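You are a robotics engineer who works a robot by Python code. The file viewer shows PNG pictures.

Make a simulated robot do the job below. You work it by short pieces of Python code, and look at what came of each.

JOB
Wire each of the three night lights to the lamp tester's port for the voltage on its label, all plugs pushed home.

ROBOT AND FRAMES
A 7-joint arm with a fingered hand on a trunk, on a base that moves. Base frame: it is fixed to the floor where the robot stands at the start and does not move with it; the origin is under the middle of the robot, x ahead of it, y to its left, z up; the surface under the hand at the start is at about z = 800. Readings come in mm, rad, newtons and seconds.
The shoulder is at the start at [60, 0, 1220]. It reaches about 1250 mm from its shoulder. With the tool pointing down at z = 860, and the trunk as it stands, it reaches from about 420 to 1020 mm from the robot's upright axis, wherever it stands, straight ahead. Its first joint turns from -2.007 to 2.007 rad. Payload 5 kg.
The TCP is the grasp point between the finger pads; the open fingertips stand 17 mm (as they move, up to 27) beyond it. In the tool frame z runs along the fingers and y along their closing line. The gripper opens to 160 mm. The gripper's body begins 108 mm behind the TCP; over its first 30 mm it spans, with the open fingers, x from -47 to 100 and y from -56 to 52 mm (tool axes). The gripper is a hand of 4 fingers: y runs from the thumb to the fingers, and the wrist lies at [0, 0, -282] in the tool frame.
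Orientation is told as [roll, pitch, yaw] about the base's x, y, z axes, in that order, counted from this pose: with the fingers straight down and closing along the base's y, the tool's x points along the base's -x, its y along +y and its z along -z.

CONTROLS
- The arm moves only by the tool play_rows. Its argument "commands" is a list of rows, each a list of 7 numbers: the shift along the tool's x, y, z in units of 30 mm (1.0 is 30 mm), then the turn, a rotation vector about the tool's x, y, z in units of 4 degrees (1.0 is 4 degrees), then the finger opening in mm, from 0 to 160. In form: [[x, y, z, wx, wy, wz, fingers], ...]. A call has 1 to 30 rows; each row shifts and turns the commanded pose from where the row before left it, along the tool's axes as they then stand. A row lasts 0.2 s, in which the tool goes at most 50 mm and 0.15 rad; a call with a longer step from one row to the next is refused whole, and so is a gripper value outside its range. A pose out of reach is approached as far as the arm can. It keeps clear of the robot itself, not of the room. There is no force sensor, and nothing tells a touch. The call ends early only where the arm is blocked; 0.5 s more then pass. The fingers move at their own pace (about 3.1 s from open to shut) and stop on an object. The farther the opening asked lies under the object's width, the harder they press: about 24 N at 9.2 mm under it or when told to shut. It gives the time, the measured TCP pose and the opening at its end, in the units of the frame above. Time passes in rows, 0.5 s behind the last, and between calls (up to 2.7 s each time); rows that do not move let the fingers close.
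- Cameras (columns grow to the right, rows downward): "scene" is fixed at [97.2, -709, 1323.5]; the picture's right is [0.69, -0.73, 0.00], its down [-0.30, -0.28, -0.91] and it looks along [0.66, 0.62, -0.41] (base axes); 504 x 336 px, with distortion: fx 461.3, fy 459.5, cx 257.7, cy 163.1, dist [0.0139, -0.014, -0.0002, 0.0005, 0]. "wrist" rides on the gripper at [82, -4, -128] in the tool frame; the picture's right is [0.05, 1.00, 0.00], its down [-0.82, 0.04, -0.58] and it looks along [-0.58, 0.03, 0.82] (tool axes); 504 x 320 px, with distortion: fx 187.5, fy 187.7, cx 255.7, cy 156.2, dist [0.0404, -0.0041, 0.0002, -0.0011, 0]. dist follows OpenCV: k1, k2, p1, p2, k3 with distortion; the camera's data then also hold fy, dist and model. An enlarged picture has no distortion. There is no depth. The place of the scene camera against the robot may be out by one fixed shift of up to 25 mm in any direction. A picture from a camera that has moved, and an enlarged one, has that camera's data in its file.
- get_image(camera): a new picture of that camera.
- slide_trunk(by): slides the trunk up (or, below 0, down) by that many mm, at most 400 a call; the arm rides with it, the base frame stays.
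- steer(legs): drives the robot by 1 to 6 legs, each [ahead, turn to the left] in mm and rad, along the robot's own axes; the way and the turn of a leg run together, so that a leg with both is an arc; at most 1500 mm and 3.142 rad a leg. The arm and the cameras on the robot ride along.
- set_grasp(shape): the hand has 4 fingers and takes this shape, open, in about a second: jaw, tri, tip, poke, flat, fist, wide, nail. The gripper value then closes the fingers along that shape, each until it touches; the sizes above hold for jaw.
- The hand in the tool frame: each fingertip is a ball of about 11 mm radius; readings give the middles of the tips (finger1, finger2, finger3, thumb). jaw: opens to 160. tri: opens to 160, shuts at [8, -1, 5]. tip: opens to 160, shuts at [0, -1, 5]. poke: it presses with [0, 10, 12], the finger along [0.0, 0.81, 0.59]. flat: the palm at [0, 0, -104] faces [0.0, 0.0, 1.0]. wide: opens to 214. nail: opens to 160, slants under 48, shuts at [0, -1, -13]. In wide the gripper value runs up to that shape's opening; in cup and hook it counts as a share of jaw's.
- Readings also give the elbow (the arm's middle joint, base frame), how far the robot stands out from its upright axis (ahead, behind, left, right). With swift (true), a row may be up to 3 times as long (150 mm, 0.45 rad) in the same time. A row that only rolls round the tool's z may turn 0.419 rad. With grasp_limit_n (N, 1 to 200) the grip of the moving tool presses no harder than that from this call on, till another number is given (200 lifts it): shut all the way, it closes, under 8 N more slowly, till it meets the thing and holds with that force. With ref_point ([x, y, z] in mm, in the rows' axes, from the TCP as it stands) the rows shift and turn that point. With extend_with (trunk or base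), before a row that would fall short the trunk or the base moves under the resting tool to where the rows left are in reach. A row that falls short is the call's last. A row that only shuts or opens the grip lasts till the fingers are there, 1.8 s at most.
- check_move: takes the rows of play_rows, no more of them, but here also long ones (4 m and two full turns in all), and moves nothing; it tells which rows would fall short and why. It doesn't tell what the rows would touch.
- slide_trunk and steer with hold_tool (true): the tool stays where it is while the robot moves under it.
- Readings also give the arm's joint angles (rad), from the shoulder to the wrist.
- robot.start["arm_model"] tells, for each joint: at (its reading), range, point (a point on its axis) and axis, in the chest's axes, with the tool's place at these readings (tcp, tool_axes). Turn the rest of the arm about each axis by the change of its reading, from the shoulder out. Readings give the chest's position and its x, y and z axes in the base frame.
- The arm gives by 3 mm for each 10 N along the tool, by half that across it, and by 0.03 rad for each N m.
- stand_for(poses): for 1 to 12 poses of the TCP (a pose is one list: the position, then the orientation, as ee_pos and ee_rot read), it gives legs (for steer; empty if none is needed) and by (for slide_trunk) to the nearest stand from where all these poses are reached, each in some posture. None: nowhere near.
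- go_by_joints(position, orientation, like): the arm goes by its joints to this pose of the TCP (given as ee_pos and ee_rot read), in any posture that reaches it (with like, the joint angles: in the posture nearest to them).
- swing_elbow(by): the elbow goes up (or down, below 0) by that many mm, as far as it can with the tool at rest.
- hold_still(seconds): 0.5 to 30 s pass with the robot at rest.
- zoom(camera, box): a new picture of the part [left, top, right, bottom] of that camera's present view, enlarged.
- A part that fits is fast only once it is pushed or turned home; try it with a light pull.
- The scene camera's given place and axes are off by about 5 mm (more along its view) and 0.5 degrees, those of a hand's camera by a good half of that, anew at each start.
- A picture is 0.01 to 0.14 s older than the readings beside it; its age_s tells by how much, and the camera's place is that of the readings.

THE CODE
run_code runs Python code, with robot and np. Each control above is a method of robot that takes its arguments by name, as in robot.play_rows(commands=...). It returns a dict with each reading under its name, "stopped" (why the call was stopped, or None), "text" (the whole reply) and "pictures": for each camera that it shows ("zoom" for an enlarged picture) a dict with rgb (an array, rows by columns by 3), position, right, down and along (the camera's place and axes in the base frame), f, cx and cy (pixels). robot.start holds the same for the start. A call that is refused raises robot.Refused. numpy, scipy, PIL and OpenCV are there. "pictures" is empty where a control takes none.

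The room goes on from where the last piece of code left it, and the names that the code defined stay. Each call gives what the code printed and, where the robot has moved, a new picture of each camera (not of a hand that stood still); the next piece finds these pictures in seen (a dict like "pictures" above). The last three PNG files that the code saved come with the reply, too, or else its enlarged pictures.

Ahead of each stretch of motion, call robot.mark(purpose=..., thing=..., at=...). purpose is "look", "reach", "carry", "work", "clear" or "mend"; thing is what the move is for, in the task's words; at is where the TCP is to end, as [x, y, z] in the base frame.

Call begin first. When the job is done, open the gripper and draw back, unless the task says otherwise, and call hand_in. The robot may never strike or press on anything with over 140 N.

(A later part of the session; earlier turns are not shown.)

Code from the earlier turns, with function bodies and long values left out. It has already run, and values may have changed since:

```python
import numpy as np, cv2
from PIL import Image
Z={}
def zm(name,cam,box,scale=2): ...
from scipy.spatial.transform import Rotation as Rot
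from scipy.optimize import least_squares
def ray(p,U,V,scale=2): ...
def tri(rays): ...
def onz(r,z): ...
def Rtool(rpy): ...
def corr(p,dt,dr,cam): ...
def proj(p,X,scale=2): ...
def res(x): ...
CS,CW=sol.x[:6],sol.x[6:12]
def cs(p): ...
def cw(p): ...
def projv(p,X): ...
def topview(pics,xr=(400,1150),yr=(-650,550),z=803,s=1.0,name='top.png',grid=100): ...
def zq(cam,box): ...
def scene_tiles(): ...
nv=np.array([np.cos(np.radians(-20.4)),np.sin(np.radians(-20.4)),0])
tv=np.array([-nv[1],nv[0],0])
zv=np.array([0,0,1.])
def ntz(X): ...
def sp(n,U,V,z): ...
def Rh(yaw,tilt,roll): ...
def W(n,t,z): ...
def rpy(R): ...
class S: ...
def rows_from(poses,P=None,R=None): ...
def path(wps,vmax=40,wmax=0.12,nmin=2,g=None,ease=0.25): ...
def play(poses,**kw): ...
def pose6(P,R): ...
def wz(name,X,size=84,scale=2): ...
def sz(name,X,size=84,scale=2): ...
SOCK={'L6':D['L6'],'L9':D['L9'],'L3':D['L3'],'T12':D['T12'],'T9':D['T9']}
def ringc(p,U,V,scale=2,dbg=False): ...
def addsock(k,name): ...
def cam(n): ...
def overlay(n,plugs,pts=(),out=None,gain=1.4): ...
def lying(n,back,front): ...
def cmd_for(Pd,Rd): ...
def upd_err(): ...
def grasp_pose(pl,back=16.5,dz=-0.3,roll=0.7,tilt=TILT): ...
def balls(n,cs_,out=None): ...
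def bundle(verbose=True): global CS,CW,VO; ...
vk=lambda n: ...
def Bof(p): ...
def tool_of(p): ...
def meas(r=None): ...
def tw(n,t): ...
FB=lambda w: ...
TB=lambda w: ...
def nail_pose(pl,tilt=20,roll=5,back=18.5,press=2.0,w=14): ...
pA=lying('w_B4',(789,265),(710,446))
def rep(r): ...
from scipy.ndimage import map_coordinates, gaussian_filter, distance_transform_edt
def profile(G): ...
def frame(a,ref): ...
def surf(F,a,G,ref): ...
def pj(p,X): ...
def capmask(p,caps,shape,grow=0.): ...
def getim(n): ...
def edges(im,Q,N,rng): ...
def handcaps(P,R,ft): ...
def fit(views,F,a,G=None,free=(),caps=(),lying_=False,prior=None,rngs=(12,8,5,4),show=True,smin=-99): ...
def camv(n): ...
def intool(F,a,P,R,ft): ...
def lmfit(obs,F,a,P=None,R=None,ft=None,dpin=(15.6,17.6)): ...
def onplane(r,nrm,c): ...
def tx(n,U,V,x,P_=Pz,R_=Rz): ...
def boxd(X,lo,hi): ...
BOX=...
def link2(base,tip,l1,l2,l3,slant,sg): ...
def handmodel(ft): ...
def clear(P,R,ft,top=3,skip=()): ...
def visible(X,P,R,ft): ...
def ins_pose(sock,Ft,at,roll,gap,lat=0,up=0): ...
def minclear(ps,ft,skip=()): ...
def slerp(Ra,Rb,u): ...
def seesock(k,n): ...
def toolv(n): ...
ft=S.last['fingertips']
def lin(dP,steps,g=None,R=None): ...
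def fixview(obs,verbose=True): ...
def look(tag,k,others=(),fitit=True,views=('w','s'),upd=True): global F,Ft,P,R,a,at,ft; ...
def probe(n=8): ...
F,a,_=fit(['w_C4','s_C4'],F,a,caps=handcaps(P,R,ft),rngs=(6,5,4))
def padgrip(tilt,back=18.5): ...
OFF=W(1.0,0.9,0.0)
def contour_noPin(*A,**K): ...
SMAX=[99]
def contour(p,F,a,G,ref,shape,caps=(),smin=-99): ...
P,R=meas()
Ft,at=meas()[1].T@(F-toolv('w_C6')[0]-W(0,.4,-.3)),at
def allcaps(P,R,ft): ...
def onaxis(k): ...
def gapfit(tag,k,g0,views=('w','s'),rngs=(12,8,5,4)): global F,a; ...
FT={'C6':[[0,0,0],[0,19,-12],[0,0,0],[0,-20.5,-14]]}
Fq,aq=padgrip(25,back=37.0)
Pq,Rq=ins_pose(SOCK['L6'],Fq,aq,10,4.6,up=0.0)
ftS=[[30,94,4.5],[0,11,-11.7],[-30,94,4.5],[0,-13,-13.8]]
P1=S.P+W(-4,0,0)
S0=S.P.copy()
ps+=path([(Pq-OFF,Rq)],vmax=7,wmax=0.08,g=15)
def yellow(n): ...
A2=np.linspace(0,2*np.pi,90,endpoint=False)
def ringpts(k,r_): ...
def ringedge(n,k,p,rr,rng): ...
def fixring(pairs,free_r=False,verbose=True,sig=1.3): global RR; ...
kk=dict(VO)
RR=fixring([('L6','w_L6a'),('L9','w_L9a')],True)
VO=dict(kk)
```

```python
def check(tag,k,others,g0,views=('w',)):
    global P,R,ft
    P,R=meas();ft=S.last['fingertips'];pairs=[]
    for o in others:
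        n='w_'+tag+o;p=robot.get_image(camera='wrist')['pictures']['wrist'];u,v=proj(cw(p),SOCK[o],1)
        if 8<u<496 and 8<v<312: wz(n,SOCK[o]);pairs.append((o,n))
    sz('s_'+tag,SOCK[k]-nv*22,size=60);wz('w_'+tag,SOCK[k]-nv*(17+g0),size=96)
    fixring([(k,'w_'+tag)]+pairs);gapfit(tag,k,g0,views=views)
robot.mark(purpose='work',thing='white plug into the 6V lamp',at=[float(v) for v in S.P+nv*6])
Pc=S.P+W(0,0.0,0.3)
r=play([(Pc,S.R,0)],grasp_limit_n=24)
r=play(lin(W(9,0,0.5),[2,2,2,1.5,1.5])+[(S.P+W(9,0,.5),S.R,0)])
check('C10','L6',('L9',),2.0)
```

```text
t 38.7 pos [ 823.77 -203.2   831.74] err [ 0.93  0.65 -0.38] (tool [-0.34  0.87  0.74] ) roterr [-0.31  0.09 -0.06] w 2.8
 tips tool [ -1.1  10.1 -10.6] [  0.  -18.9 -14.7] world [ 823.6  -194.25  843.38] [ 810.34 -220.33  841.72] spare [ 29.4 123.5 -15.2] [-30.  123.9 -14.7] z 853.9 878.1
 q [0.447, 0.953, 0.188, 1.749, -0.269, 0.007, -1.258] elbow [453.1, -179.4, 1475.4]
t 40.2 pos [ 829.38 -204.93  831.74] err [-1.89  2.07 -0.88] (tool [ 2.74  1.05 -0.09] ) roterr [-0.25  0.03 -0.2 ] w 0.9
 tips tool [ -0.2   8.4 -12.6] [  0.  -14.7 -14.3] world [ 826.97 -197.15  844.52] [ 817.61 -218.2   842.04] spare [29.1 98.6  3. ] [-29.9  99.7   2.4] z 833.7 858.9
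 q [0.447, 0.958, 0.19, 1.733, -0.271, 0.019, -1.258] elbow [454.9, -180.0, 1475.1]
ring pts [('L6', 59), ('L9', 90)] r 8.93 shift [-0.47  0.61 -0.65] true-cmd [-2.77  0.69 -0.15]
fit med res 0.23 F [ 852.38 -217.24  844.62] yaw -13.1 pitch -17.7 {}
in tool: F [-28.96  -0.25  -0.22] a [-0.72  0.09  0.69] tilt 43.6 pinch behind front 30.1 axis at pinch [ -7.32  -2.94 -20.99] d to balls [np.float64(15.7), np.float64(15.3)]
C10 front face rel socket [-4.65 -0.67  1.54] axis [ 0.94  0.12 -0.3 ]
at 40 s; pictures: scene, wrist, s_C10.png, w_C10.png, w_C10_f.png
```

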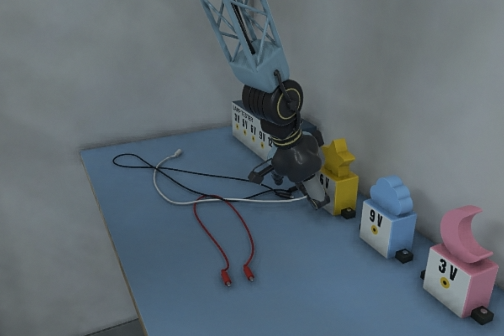

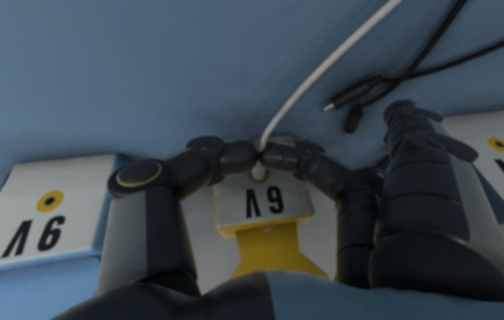

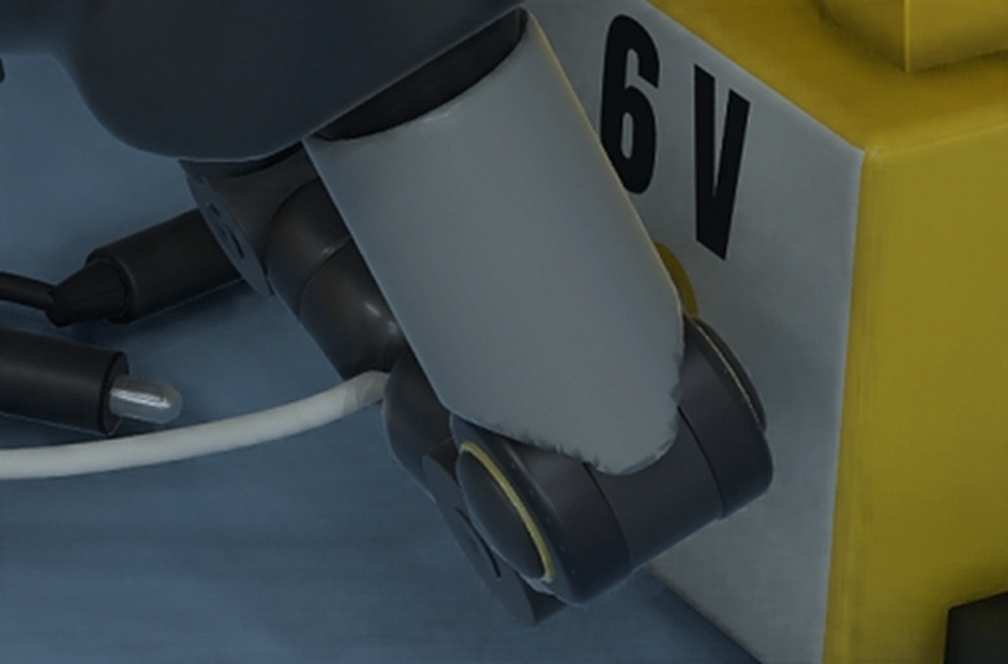

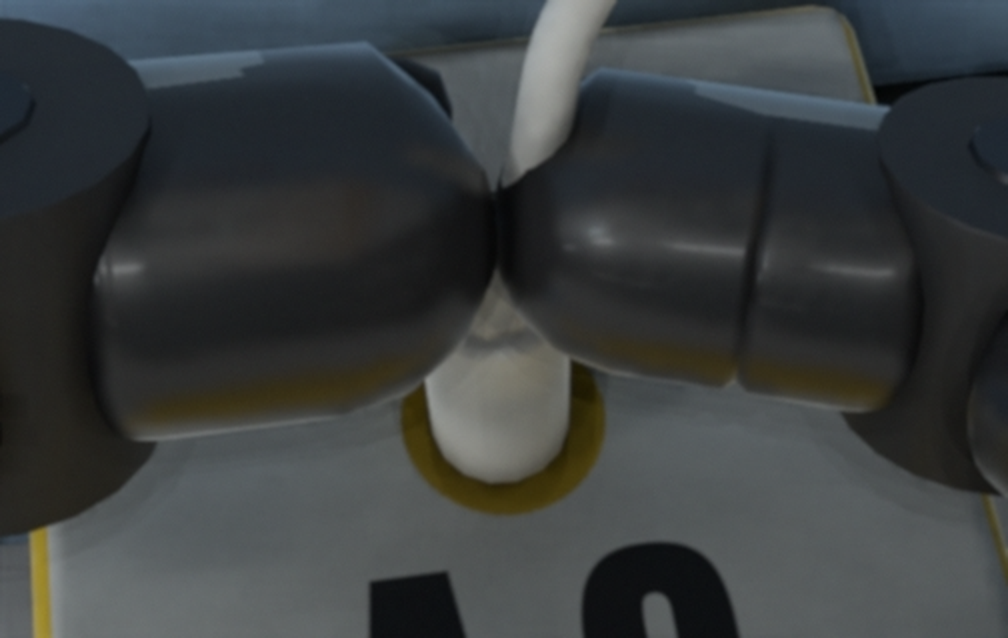

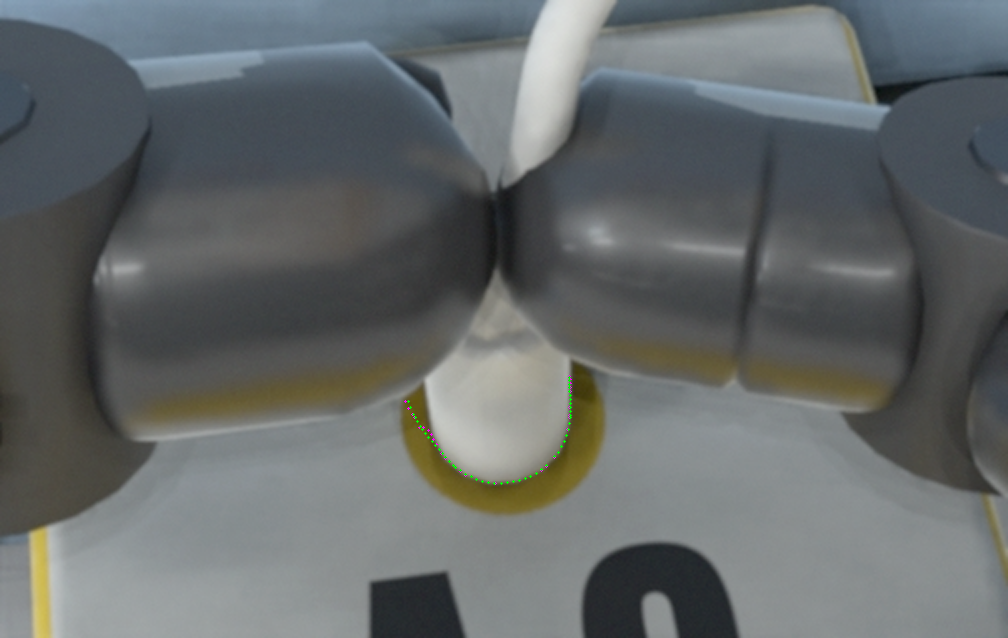

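```python
def onaxis(k):
    def pr(F2,a2):
        X=F2+a2*((SOCK[k]-F2)@nv)/(a2@nv)-SOCK[k];return np.repeat([X@tv*3,X[2]*3,a2@tv*8,(a2[2]-.015)*15],60)
    return pr
gapfit('C10','L6',0.5,views=('w',),rngs=(8,5,4))
robot.mark(purpose='work',thing='light pull on the white plug in the 6V lamp',at=[float(v) for v in S.P-nv*8])
P1=S.P-nv*4.5
ps=[(S.P-nv*2.5,S.R,0),(P1,S.R,0),(P1,S.R,0),(P1,S.R,0),(P1-nv*1.2,S.R,0),(P1-nv*2.4,S.R,0)]
r=play(ps,grasp_limit_n=4)
robot.mark(purpose='clear',thing='white plug in the 6V lamp',at=[float(v) for v in S.P+W(-14,0,40)])
r=play([(S.P,S.R,18)]+path([(S.P+W(-2,0,14),S.R),(S.P+W(-12,0,38),S.R)],vmax=13,g=18))
check('C11','L6',('L9',),0.3,views=('w','s'))
```

```text
fit med res 0.37 F [ 857.7  -218.73  843.09] yaw -17.7 pitch 0.8 {}
in tool: F [-33.27   0.07   3.55] a [-0.91  0.07  0.42] tilt 24.7 pinch behind front 37.4 axis at pinch [  0.58  -2.57 -12.07] d to balls [np.float64(10.9), np.float64(12.3)]
C10 front face rel socket [ 0.86 -0.21  0.01] axis [1.   0.05 0.01]
t 41.9 pos [ 825.7  -204.92  832.83] err [ 0.9  -0.33  0.21] (tool [-0.95  0.06  0.22] ) roterr [-0.35  0.2  -0.09] w 0.0
 tips tool [ -0.1   8.9 -11.1] [  0.3 -15.2 -13.4] world [ 824.09 -196.65  844.29] [ 813.97 -218.55  842.17] spare [ 29.9 101.8   0.5] [-29.6 101.7   1. ] z 837.0 861.1
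 q [0.449, 0.953, 0.192, 1.742, -0.271, 0.014, -1.257] elbow [453.6, -182.2, 1477.2]
t 44.1 pos [ 813.73 -198.39  870.43] err [ 0.17  2.02 -0.19] (tool [0.75 1.88 0.22] ) roterr [-0.3   0.14 -0.01] w 18.9
 tips tool [ -0.6  19.6 -11.7] [ -0.4 -22.2 -13.7] world [ 816.11 -180.51  884.44] [ 799.9  -218.73  879.13] spare [ 30.5 124.8 -15. ] [-30.5 125.4 -14.8] z 892.2 917.3
 q [0.459, 0.878, 0.204, 1.798, -0.272, 0.035, -1.248] elbow [430.0, -175.8, 1506.8]
ring pts [('L6', 41), ('L9', 90)] r 8.93 shift [-0.44  1.5   0.79] true-cmd [0.92 1.36 0.69]
fit med res 0.32 F [ 857.48 -218.69  842.99] yaw -20.9 pitch 1.8 {}
in tool: F [-30.84  -6.93  44.57] a [-0.92  0.02  0.39] tilt 23.1 pinch behind front 50.3 axis at pinch [15.4  -7.85 24.8 ] d to balls [np.float64(48.4), np.float64(44.0)]
C11 front face rel socket [ 0.64 -0.25 -0.09] axis [ 1.   -0.01  0.03]
at 44 s; pictures: scene, wrist, w_C11.png, w_C11_f.png, s_C11_f.png
```

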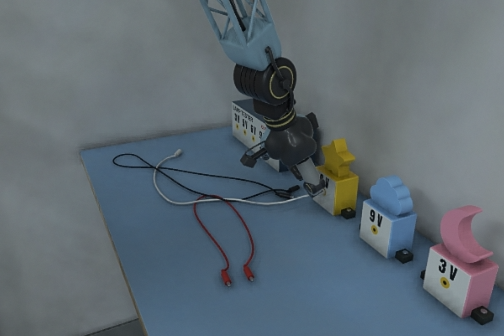

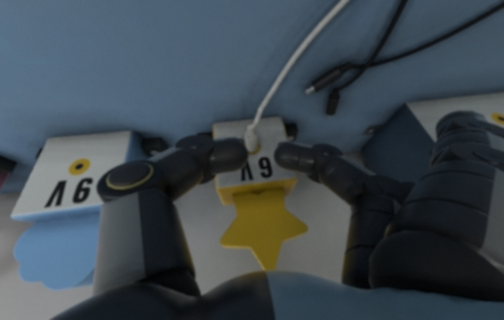

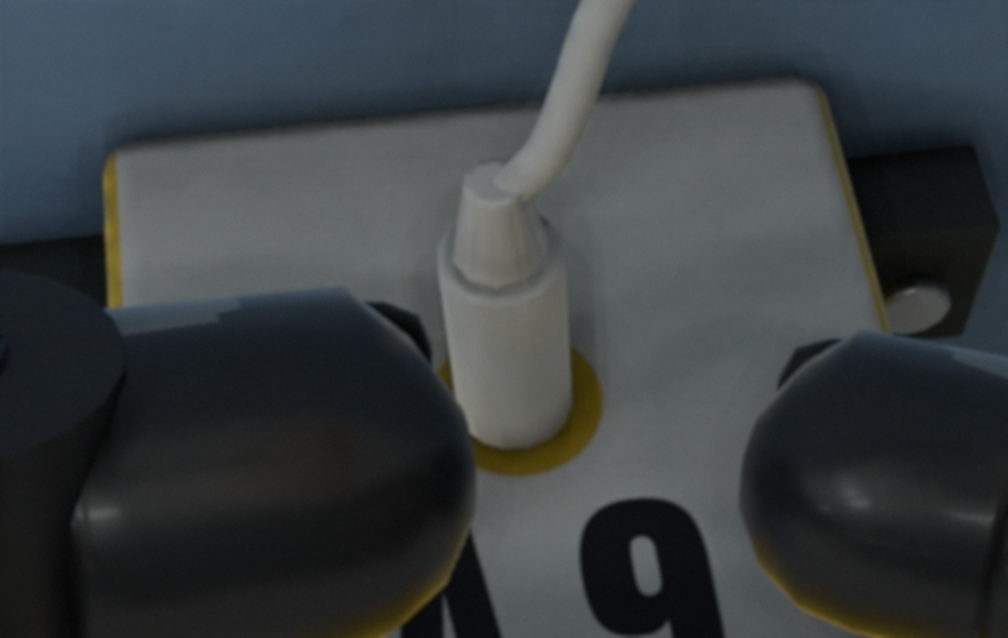

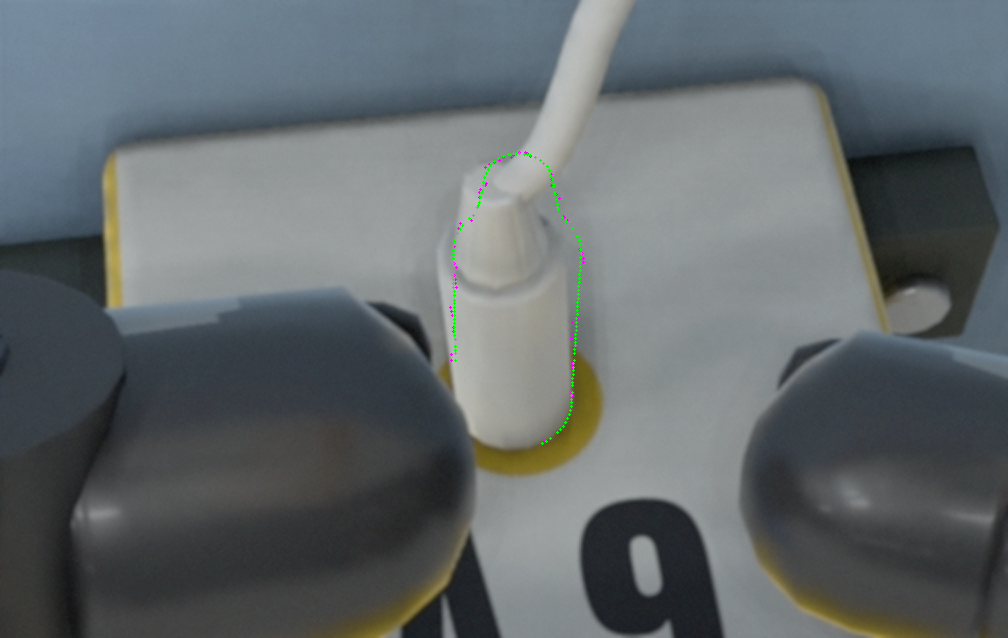

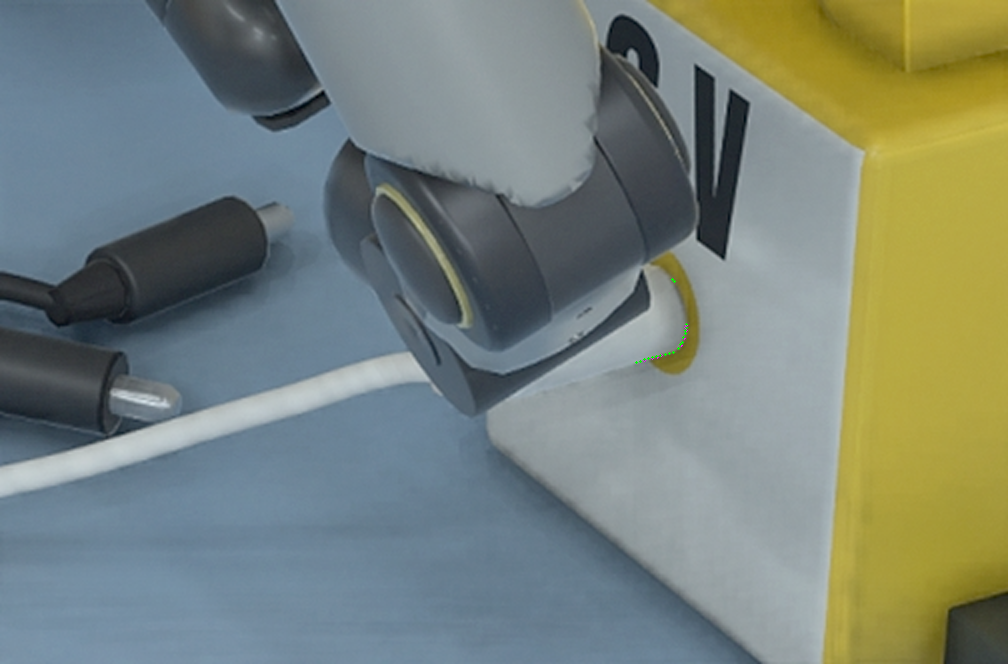

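```python
def topntz(pics,nr=(480,960),tr=(-340,700),z=804,s=1.3,name='top.png',grid=100):
    ns=np.arange(nr[1],nr[0],-1/s);ts=np.arange(tr[1],tr[0],-1/s)
    Tg,Ng=np.meshgrid(ts,ns);G=Ng[...,None]*nv+Tg[...,None]*tv+z*zv
    out=np.zeros(Ng.shape+(3,),np.uint8)
    for p in pics:
        u,v,w=projv(p,G);h,wd=p['rgb'].shape[:2]
        m=(u>=0)&(u<=wd-1)&(v>=0)&(v<=h-1)&(w>0)
        out[m]=cv2.remap(p['rgb'],u.astype(np.float32),v.astype(np.float32),cv2.INTER_CUBIC)[m]
    out=np.clip(out*1.5,0,255).astype(np.uint8)
    for x in range(int(np.ceil(nr[0]/grid)*grid),nr[1],grid):
        q=int(round((nr[1]-x)*s));cv2.line(out,(0,q),(out.shape[1],q),(255,255,0),1);cv2.putText(out,str(x),(2,q-2),0,.4,(255,255,0))
    for y in range(int(np.ceil(tr[0]/grid)*grid),tr[1],grid):
        c=int(round((tr[1]-y)*s));cv2.line(out,(c,0),(c,out.shape[0]),(255,255,0),1);cv2.putText(out,str(y),(c+2,12),0,.4,(255,255,0))
    Image.fromarray(out).save(name)
topntz(scene_tiles())
wz('w_blk2',W(850,190,807),size=110);zm('s_mid','scene',[100,140,240,233]);
```

```text
at 44 s; pictures: top.png, w_blk2.png, s_mid.png
```

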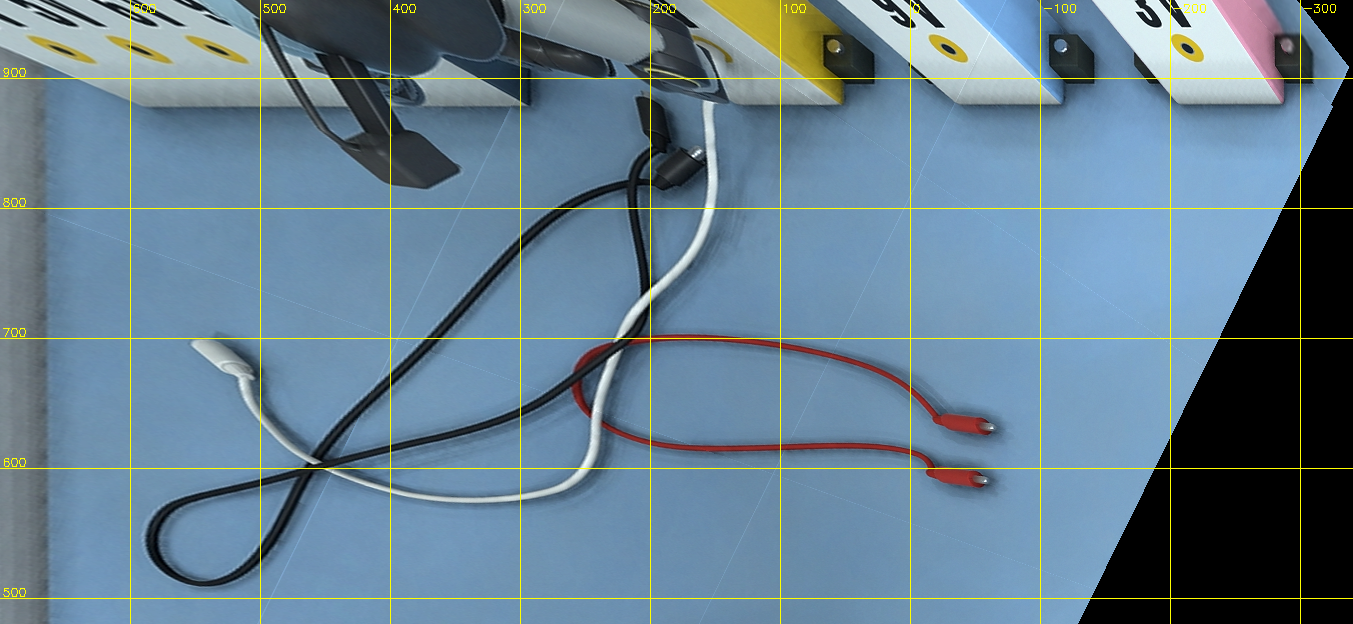

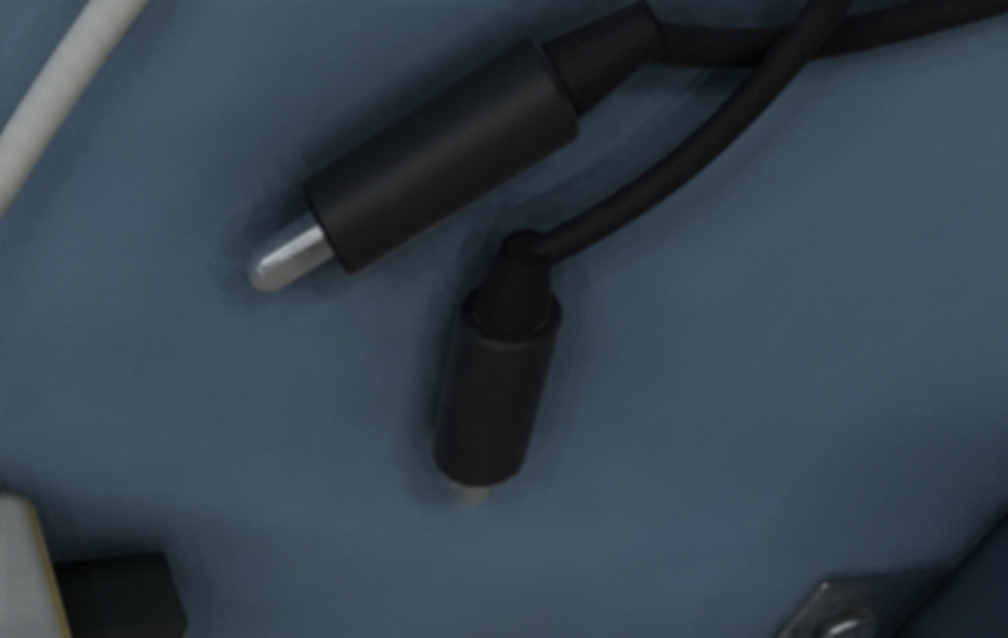

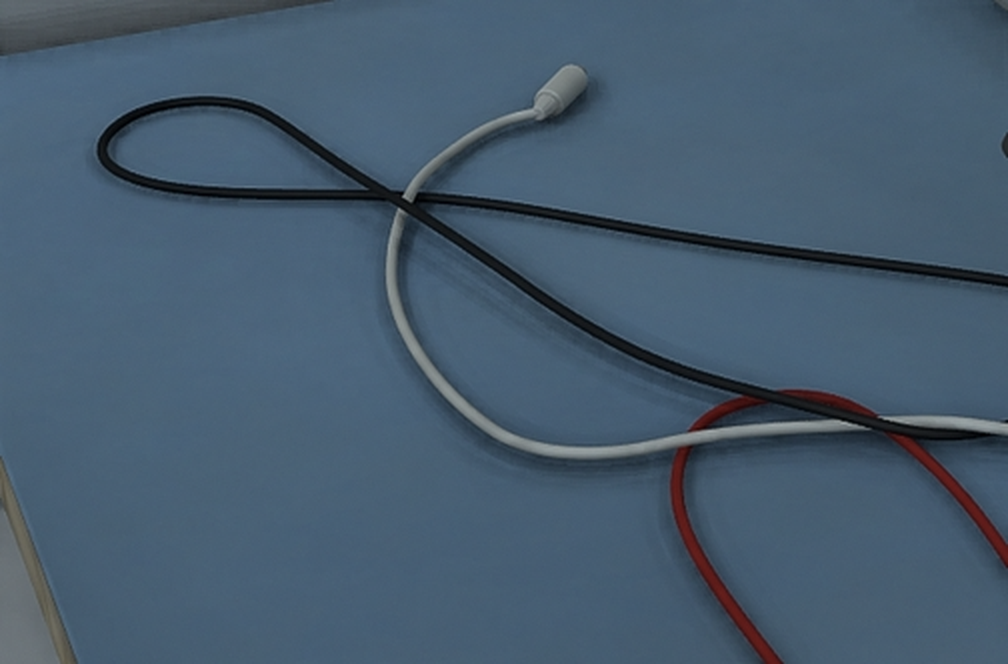

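```python
BOX['plugL6']=([843,88,837],[880,100,849])
sz('s_A0',pA[0]-pA[1]*15,size=50);SMAX[0]=99
F,a,_=fit(['s_A0'],*pA,lying_=True,show=False);pA=(F,a)
Pd,Rd=nail_pose(pA,tilt=30,roll=5.5,back=20,w=16)
ftO=[[30,124,-15],[0,18,-11.7],[-30,124,-15],[0,-20.2,-13.8]]
print(clear(Pd,Rd,ftO,4))
robot.mark(purpose='reach',thing='second plug of the white lead',at=[float(v) for v in Pd])
ps=path([(W(775,230,905),slerp(S.R,Rd,.3)),(W(700,460,885),slerp(S.R,Rd,.9)),(Pd+zv*40,Rd)],vmax=40,wmax=0.12,g=16)
print(len(ps),minclear(ps,ftO),robot.check_move(commands=rows_from(ps))['text'].splitlines()[0])
r=play(ps)
wz('w_A1',pA[0]-pA[1]*13,size=84);wz('w_A1T6',SOCK['T6']);wz('w_A1T3',SOCK['T3']);wz('w_A1T9',SOCK['T9'])
fixring([('T6','w_A1T6'),('T9','w_A1T9'),('T3','w_A1T3')])
F,a,_=fit(['w_A1','s_A0'],*pA,lying_=True,rngs=(16,10,6,4))
```

```text
fit med res 0.02 F [833.57 257.18 807.  ] yaw 30.1 pitch 0.0 {}
[(-1.8, 'thumb', 'table'), (-0.4, 'rear', 'table'), (2.0, 'finger', 'table'), (29.5, 'front', 'table')]
16 (25.5, 'thumb', 'plugL6', 0) every row is in reach
t 47.5 pos [820.06 250.88 842.16] err [-1.37  0.02 -0.25] (tool [ 1.17  0.7  -0.29] ) roterr [-0.13  0.25 -0.02] w 16.1
 tips tool [  0.6  18.2 -11.4] [ -0.4 -20.4 -13.4] world [805.86 262.37 853.47] [825.81 229.28 851.98] spare [ 29.8 124.8 -14.1] [-30.5 125.4 -14.8] z 851.6 882.1
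 q [0.026, 0.981, 0.356, 1.738, -0.565, 0.007, -1.415] elbow [499.6, 2.7, 1468.0]
ring pts [('T6', 90), ('T9', 0), ('T3', 0)] r 8.93 shift [-0.6   1.06  0.87] true-cmd [-0.04  0.19  0.33]
fit med res 0.44 F [833.61 256.94 807.11] yaw 30.0 pitch -0.1 {}
at 48 s; pictures: scene, wrist, w_A1T9.png, w_A1_f.png, s_A0_f.png
```

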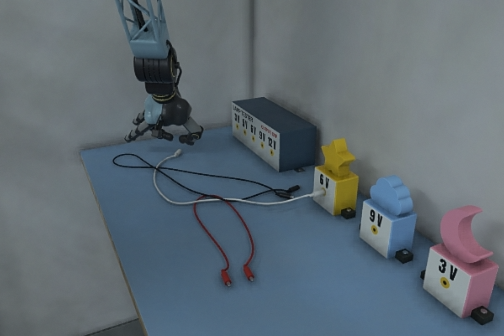

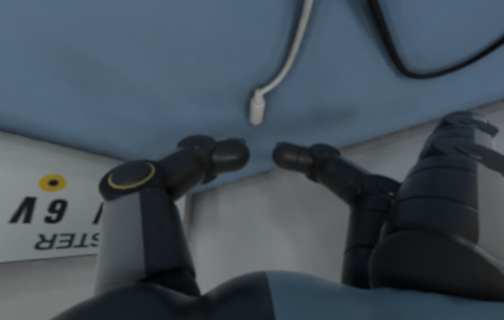

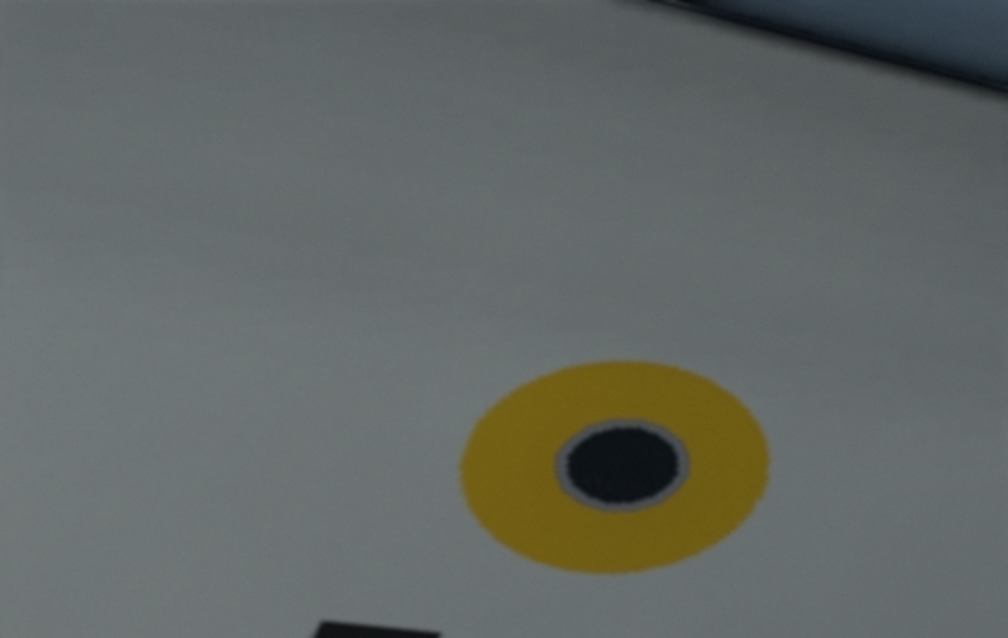

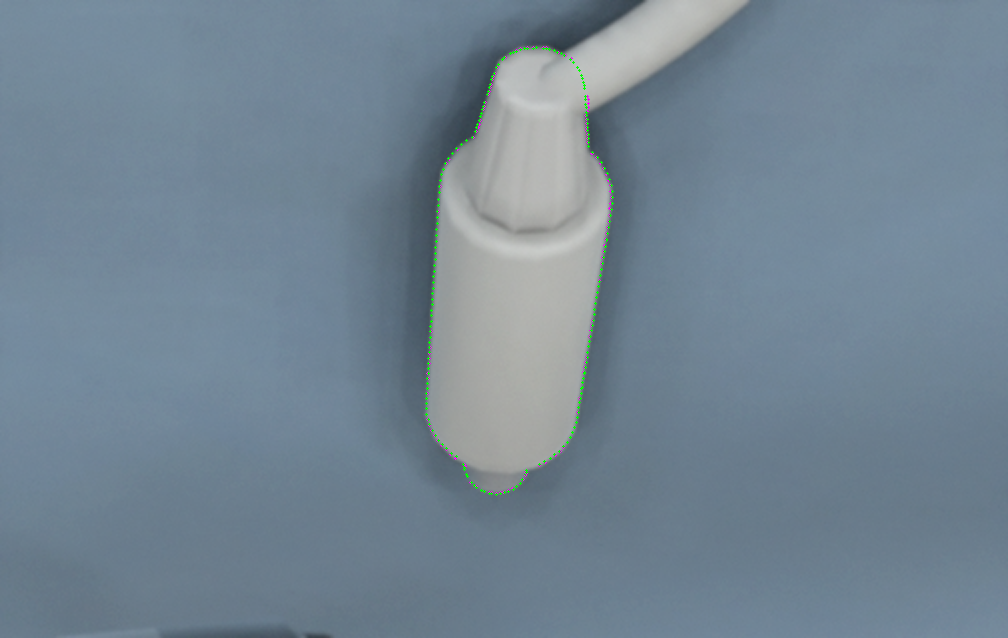

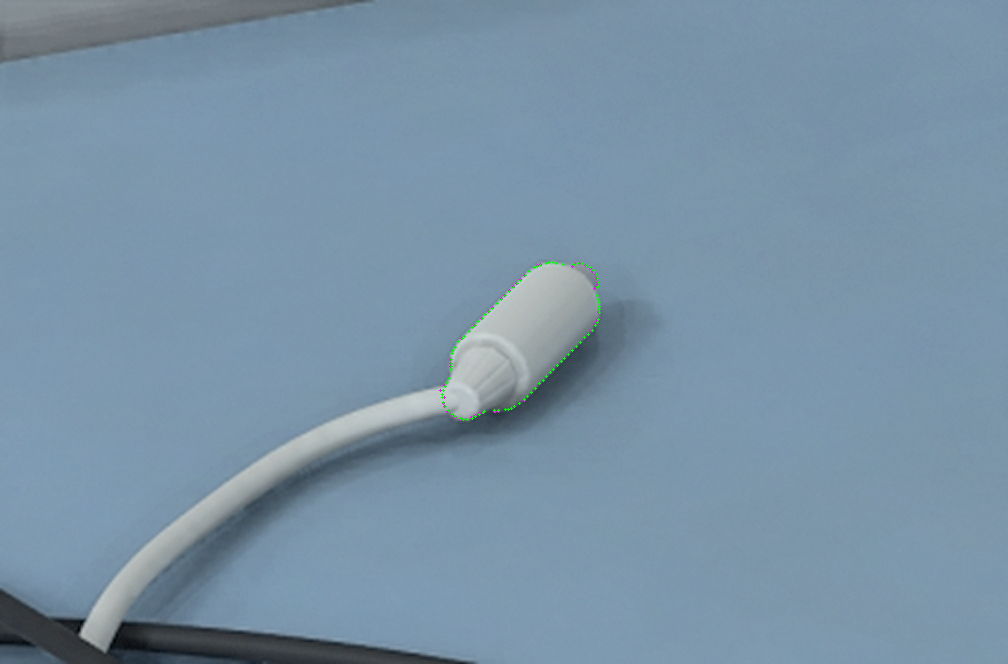

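```python
pA=(F,a)
def pick(pl,thing,tilt=30,roll=5.5,back=20,limit=8,lift=(3,11,19,27,33),to=None,skew=0,off=np.zeros(3),dback=0):
    global Ft,at
    F_,a_=pl
    Pd,Rd=nail_pose((F_-a_*back+Rot.from_euler('z',skew,degrees=True).apply(a_)*back,Rot.from_euler('z',skew,degrees=True).apply(a_)),tilt=tilt,roll=roll,back=back,w=16)
    Ft,at=Rd.T@(F_-Pd-zv*1.0),Rd.T@a_
    robot.mark(purpose='reach',thing=thing,at=[float(v) for v in Pd])
    Pd=Pd-off
    play(path([(Pd+zv*18,Rd),(Pd,Rd)],vmax=12,wmax=0.07,g=16)+[(Pd,Rd,16),(Pd,Rd,0)],grasp_limit_n=limit)
    robot.mark(purpose='carry',thing=thing+' to its socket',at=[float(v) for v in SOCK[to]-nv*25])
    return play([(S.P+zv*h-a_*dback*(h/lift[-1])**2,S.R,0) for h in lift])
r=pick(pA,'second plug of the white lead',to='T6')
P,R=meas();ft=r['fingertips']
wz('w_A2',P+R@np.array([2,0,-6]),size=110);sz('s_A2',P,size=50);wz('w_A2T6',SOCK['T6']);fixring([('T6','w_A2T6')])
P,R=toolv('w_A2')
overlay('w_A2',[(P+R@Ft,R@at)]);overlay('s_A2',[(P+R@Ft,R@at)])
```

```text
t 49.9 pos [819.11 251.05 802.36] err [-2.34  0.41 -0.05] (tool [ 1.65  1.55 -0.7 ] ) roterr [-0.02  0.38  0.03] w 6.4
 tips tool [  0.2  11.8 -12.4] [  0.2 -16.6 -14.9] world [808.18 256.93 814.16] [821.87 231.92 813.51] spare [ 31.1 123.6 -13.6] [-30.  121.  -11.9] z 811.0 839.4
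 q [-0.002, 1.042, 0.314, 1.714, -0.571, -0.042, -1.412] elbow [512.2, 13.5, 1439.8]
t 51.5 pos [820.9  249.73 835.94] err [-0.55 -0.91  0.52] (tool [ 0.54 -0.44 -0.96] ) roterr [-0.1   0.23  0.17] w 3.3
 tips tool [  0.2  10.9 -11.8] [  0.  -16.  -14.5] world [810.62 255.02 847.09] [823.67 231.34 846.92] spare [ 30.1 106.2  -0.8] [-29.9 104.5  -1.1] z 832.0 861.7
 q [0.021, 0.993, 0.346, 1.735, -0.576, -0.005, -1.407] elbow [501.8, 5.8, 1460.1]
ring pts [('T6', 90)] r 8.93 shift [-0.52 -0.41  1.17] true-cmd [ 0.68 -0.59 -0.38]
at 52 s; pictures: scene, wrist, w_A2T6.png, w_A2_o.png, s_A2_o.png
```

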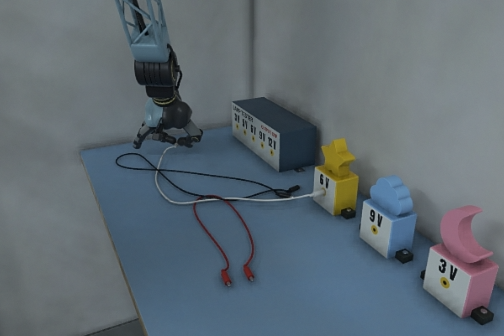

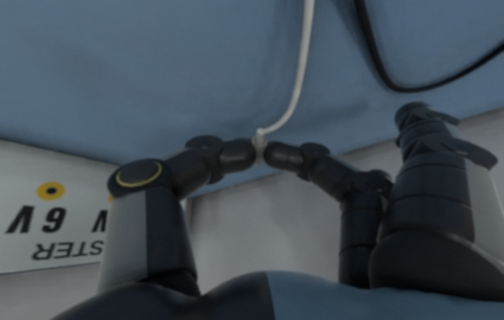

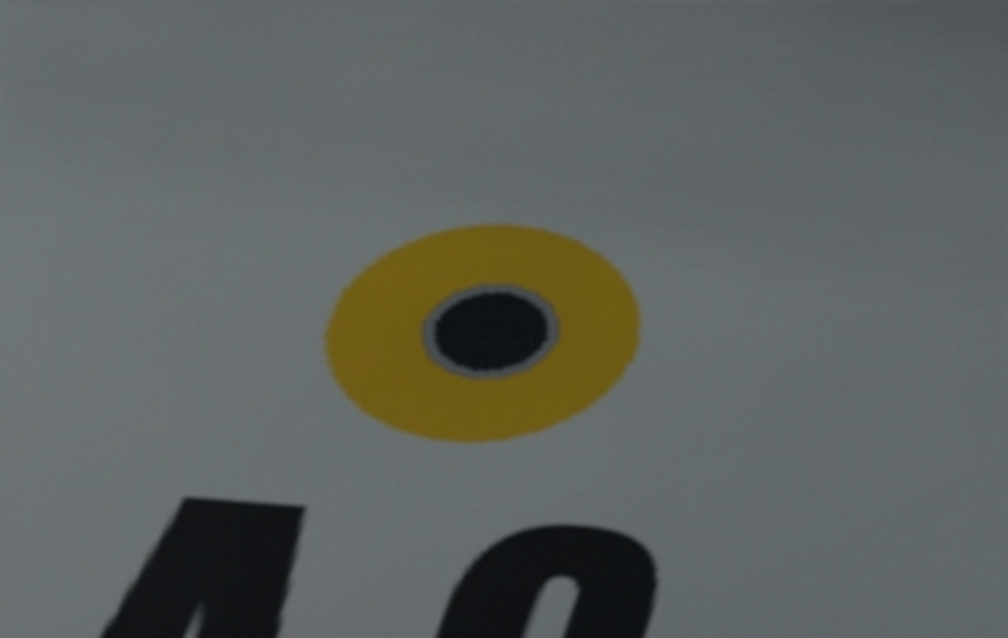

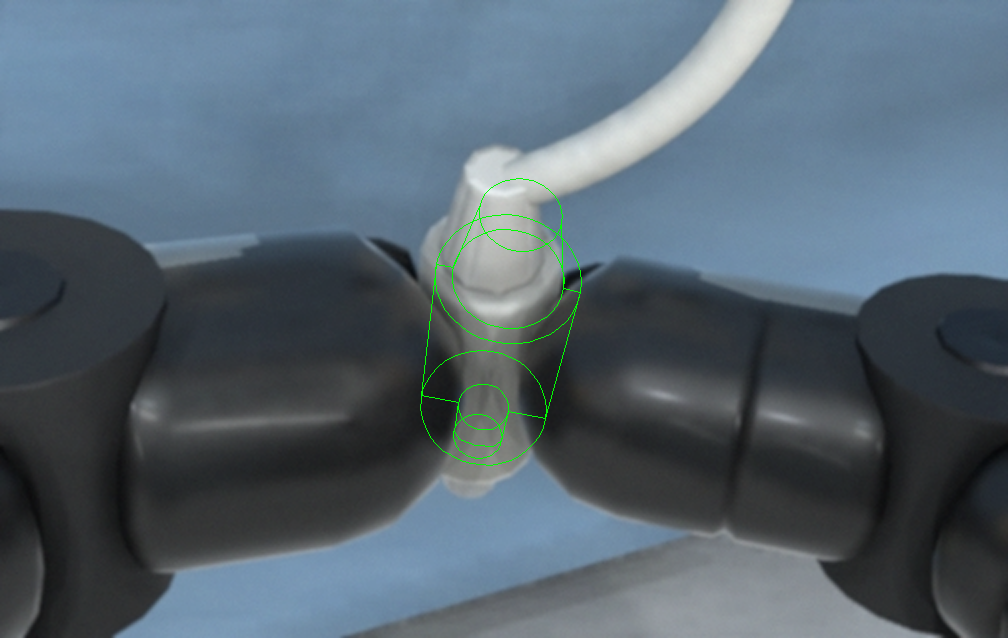

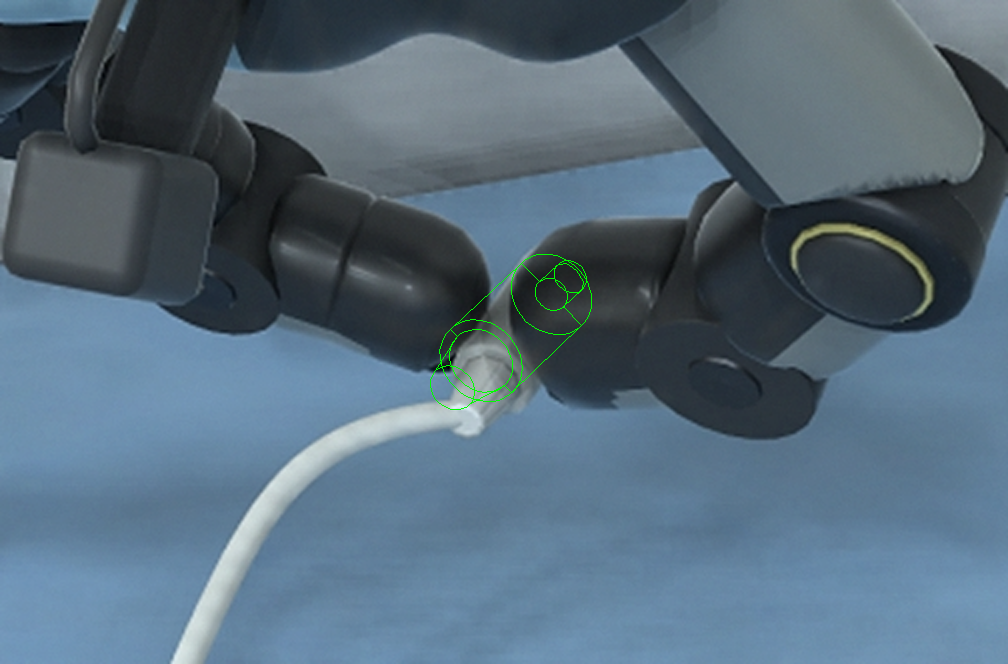

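```python
def ballprior(P,R,ft,wt=1.5,dsum=32.9):
    f,t=np.array([0.2,11.6,-11.8]),np.array([0.2,-15.4,-14.2])
    return lambda F2,a2: np.full(12,(sum(np.linalg.norm(np.cross(P+R@b-F2,a2)) for b in (f,t))-dsum)*wt)
FTG=[[30,105,-1],[0.2,11.6,-11.8],[-30,105,-1],[0.2,-15.4,-14.2]]
F,a=lmfit([('w_A2','tip',468,471),('w_A2','boot',494,172),('w_A2','back',492,266),('s_A2','boot',467,419),('s_A2','back',493,382)],P+R@Ft,R@at,P,R,FTG,dpin=(15.3,17.6));intool(F,a,P,R,FTG)
SMAX[0]=99
F,a,_=fit(['w_A2','s_A2'],F,a,caps=handcaps(P,R,FTG),rngs=(6,5,4),prior=ballprior(P,R,FTG));Ft,at=intool(F,a,P,R,FTG)
for f_ in (FTG,[[30,94,4.5],FTG[1],[-30,94,4.5],FTG[3]]):
  for ro in (40,44,47,50,53):
    Pi,Ri=ins_pose(SOCK['T6'],Ft,at,ro,2);print('T6',ro,clear(Pi,Ri,f_,4))
```

```text
lm res [ 0.5  0.2  1.5  0.3 -1.1 -2.5  0.7 -0.7  1.3 -2.2 -0.6]
in tool: F [-15.07  -1.97   1.81] a [-0.94  0.    0.34] tilt 19.8 pinch behind front 19.4 axis at pinch [ 3.17 -2.04 -4.74] d to balls [np.float64(15.6), np.float64(16.6)]
fit med res 0.48 F [835.13 255.04 840.7 ] yaw 30.3 pitch 9.9 {}
in tool: F [-15.08  -1.89   1.85] a [-0.94 -0.    0.34] tilt 19.8 pinch behind front 19.4 axis at pinch [ 3.18 -1.88 -4.71] d to balls [np.float64(15.5), np.float64(16.8)]
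T6 40 [(-2.4, 'front', 'tester'), (8.6, 'thumb', 'tester'), (9.6, 'finger', 'tester'), (10.4, 'palm', 'tester')]
T6 44 [(2.7, 'front', 'tester'), (8.6, 'thumb', 'tester'), (9.6, 'finger', 'tester'), (10.4, 'palm', 'tester')]
T6 47 [(6.4, 'front', 'tester'), (8.6, 'thumb', 'tester'), (9.3, 'thumb', 'table'), (9.6, 'finger', 'tester')]
T6 50 [(5.3, 'thumb', 'table'), (8.6, 'thumb', 'tester'), (9.6, 'finger', 'tester'), (9.8, 'front', 'tester')]
T6 53 [(1.4, 'thumb', 'table'), (8.6, 'thumb', 'tester'), (9.6, 'finger', 'tester'), (10.4, 'palm', 'tester')]
T6 40 [(-13.5, 'front', 'tester'), (8.6, 'thumb', 'tester'), (9.6, 'finger', 'tester'), (10.4, 'palm', 'tester')]
T6 44 [(-8.6, 'front', 'tester'), (8.6, 'thumb', 'tester'), (9.6, 'finger', 'tester'), (10.4, 'palm', 'tester')]
T6 47 [(-5.2, 'front', 'tester'), (8.6, 'thumb', 'tester'), (9.3, 'thumb', 'table'), (9.6, 'finger', 'tester')]
T6 50 [(-2.0, 'front', 'tester'), (5.3, 'thumb', 'table'), (8.6, 'thumb', 'tester'), (9.6, 'finger', 'tester')]
T6 53 [(1.0, 'front', 'tester'), (1.4, 'thumb', 'table'), (8.6, 'thumb', 'tester'), (9.6, 'finger', 'tester')]
at 52 s; pictures: w_A2_f.png, s_A2_f.png
```

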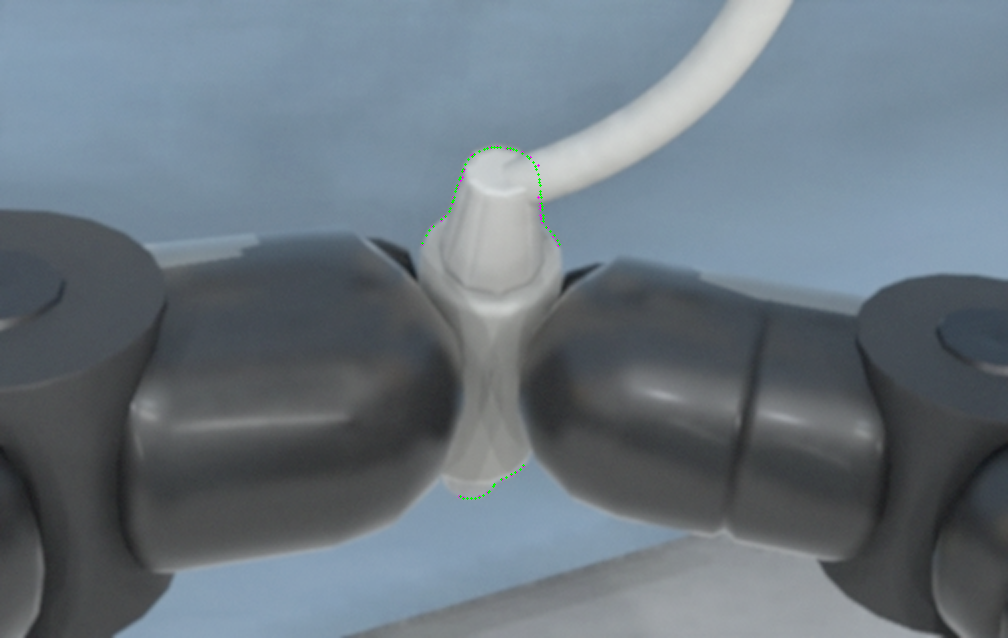

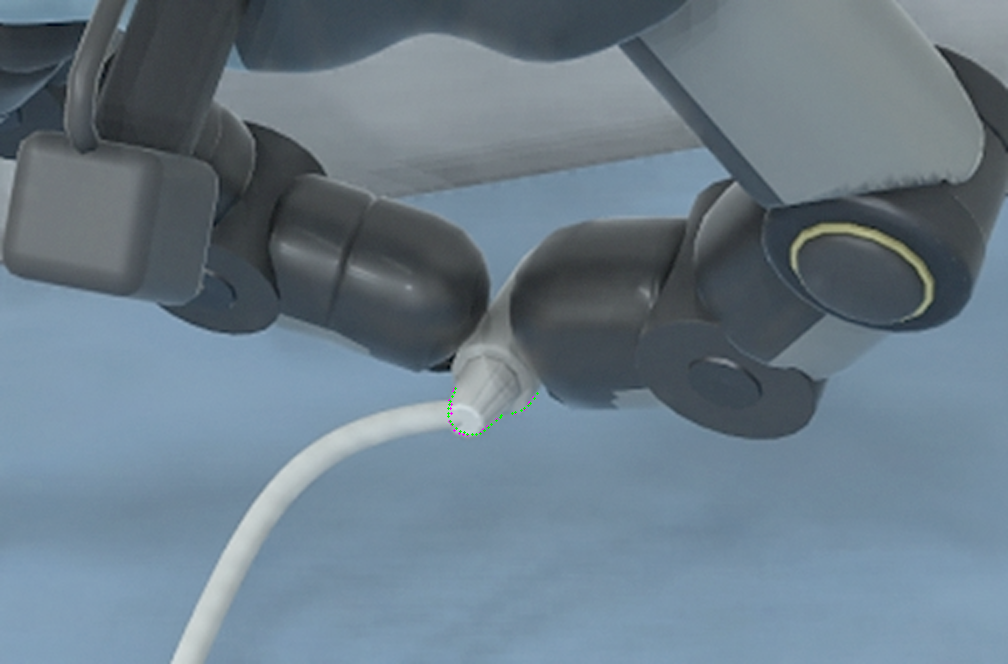

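```python
Pp,Ri=ins_pose(SOCK['T6'],Ft,at,48,25)
ps=path([(W(745,490,868),slerp(S.R,Ri,.45)),(Pp+W(-22,0,8),slerp(S.R,Ri,.95)),(Pp,Ri)],vmax=22,wmax=0.11)
print(len(ps),minclear(ps,FTG));t=robot.check_move(commands=rows_from(ps))['text'];print(t)
assert t.startswith('every')
r=play(ps)
def align(tag,k,others,scene=False,rngs=(14,9,5,4)):
    global P,R,ft,F,a,Ft,at
    P,R=meas();ft=S.last['fingertips'];pairs=[]
    for o in (k,)+tuple(others):
        n='w_'+tag+o;p=robot.get_image(camera='wrist')['pictures']['wrist'];u,v=proj(cw(p),SOCK[o],1)
        if 8<u<496 and 8<v<312: wz(n,SOCK[o]);pairs.append((o,n))
    sz('s_'+tag,P,size=60);wz('w_'+tag,P+R@np.array([-5,0,-6]),size=120)
    fixring(pairs);P,R=toolv('w_'+tag);SMAX[0]=99
    F,a,_=fit(['w_'+tag]+(['s_'+tag] if scene else []),P+R@Ft,R@at,caps=allcaps(P,R,FTG) if scene else handcaps(P,R,FTG),rngs=rngs,prior=ballprior(P,R,FTG))
    Fn,an=intool(F,a,P,R,FTG);print('tip rel socket',ntz(F+a*9.4-SOCK[k]),'axis',np.round(ntz(a),3));return Fn,an
Fn,an=align('A3','T6',('T9','T5','T3','T12'))
```

```text
15 (8.0, 'thumb', 'table', 14)
every row is in reach
fingertips at the last pose, as now bent (base frame): [[943.0, 211.0, 915.0], [939.0, 128.0, 858.0], [991.0, 176.0, 928.0], [931.0, 110.0, 839.0]]
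t 55.0 pos [942.07 128.97 843.04] err [-0.58  1.47  0.97] (tool [ 1.07  1.51 -0.14] ) roterr [-0.11  0.17  0.28] w 3.3
 tips tool [  0.1  12.3 -11.1] [  0.  -16.  -14.5] world [938.67 130.79 859.16] [930.29 111.08 840.35] spare [ 30.1 106.2  -0.8] [-29.9 104.5  -1.1] z 915.5 927.9
 q [0.586, 1.36, 0.864, 1.531, -0.38, 0.012, -1.185] elbow [490.8, -248.1, 1295.7]
ring pts [('T6', 82), ('T9', 90), ('T5', 35), ('T3', 90), ('T12', 0)] r 8.93 shift [-0.41 -0.45  0.53] true-cmd [-0.94  1.55  0.25]
fit med res 0.82 F [955.69 119.79 842.87] yaw -23.4 pitch 0.3 {}
in tool: F [-16.11  -2.46   1.97] a [-0.96 -0.03  0.29] tilt 17.0 pinch behind front 20.0 axis at pinch [ 2.99 -1.79 -3.88] d to balls [np.float64(15.8), np.float64(17.3)]
tip rel socket [-15.52   0.58  -0.01] axis [ 1.   -0.05  0.01]
at 55 s; pictures: scene, wrist, s_A3.png, w_A3.png, w_A3_f.png
```

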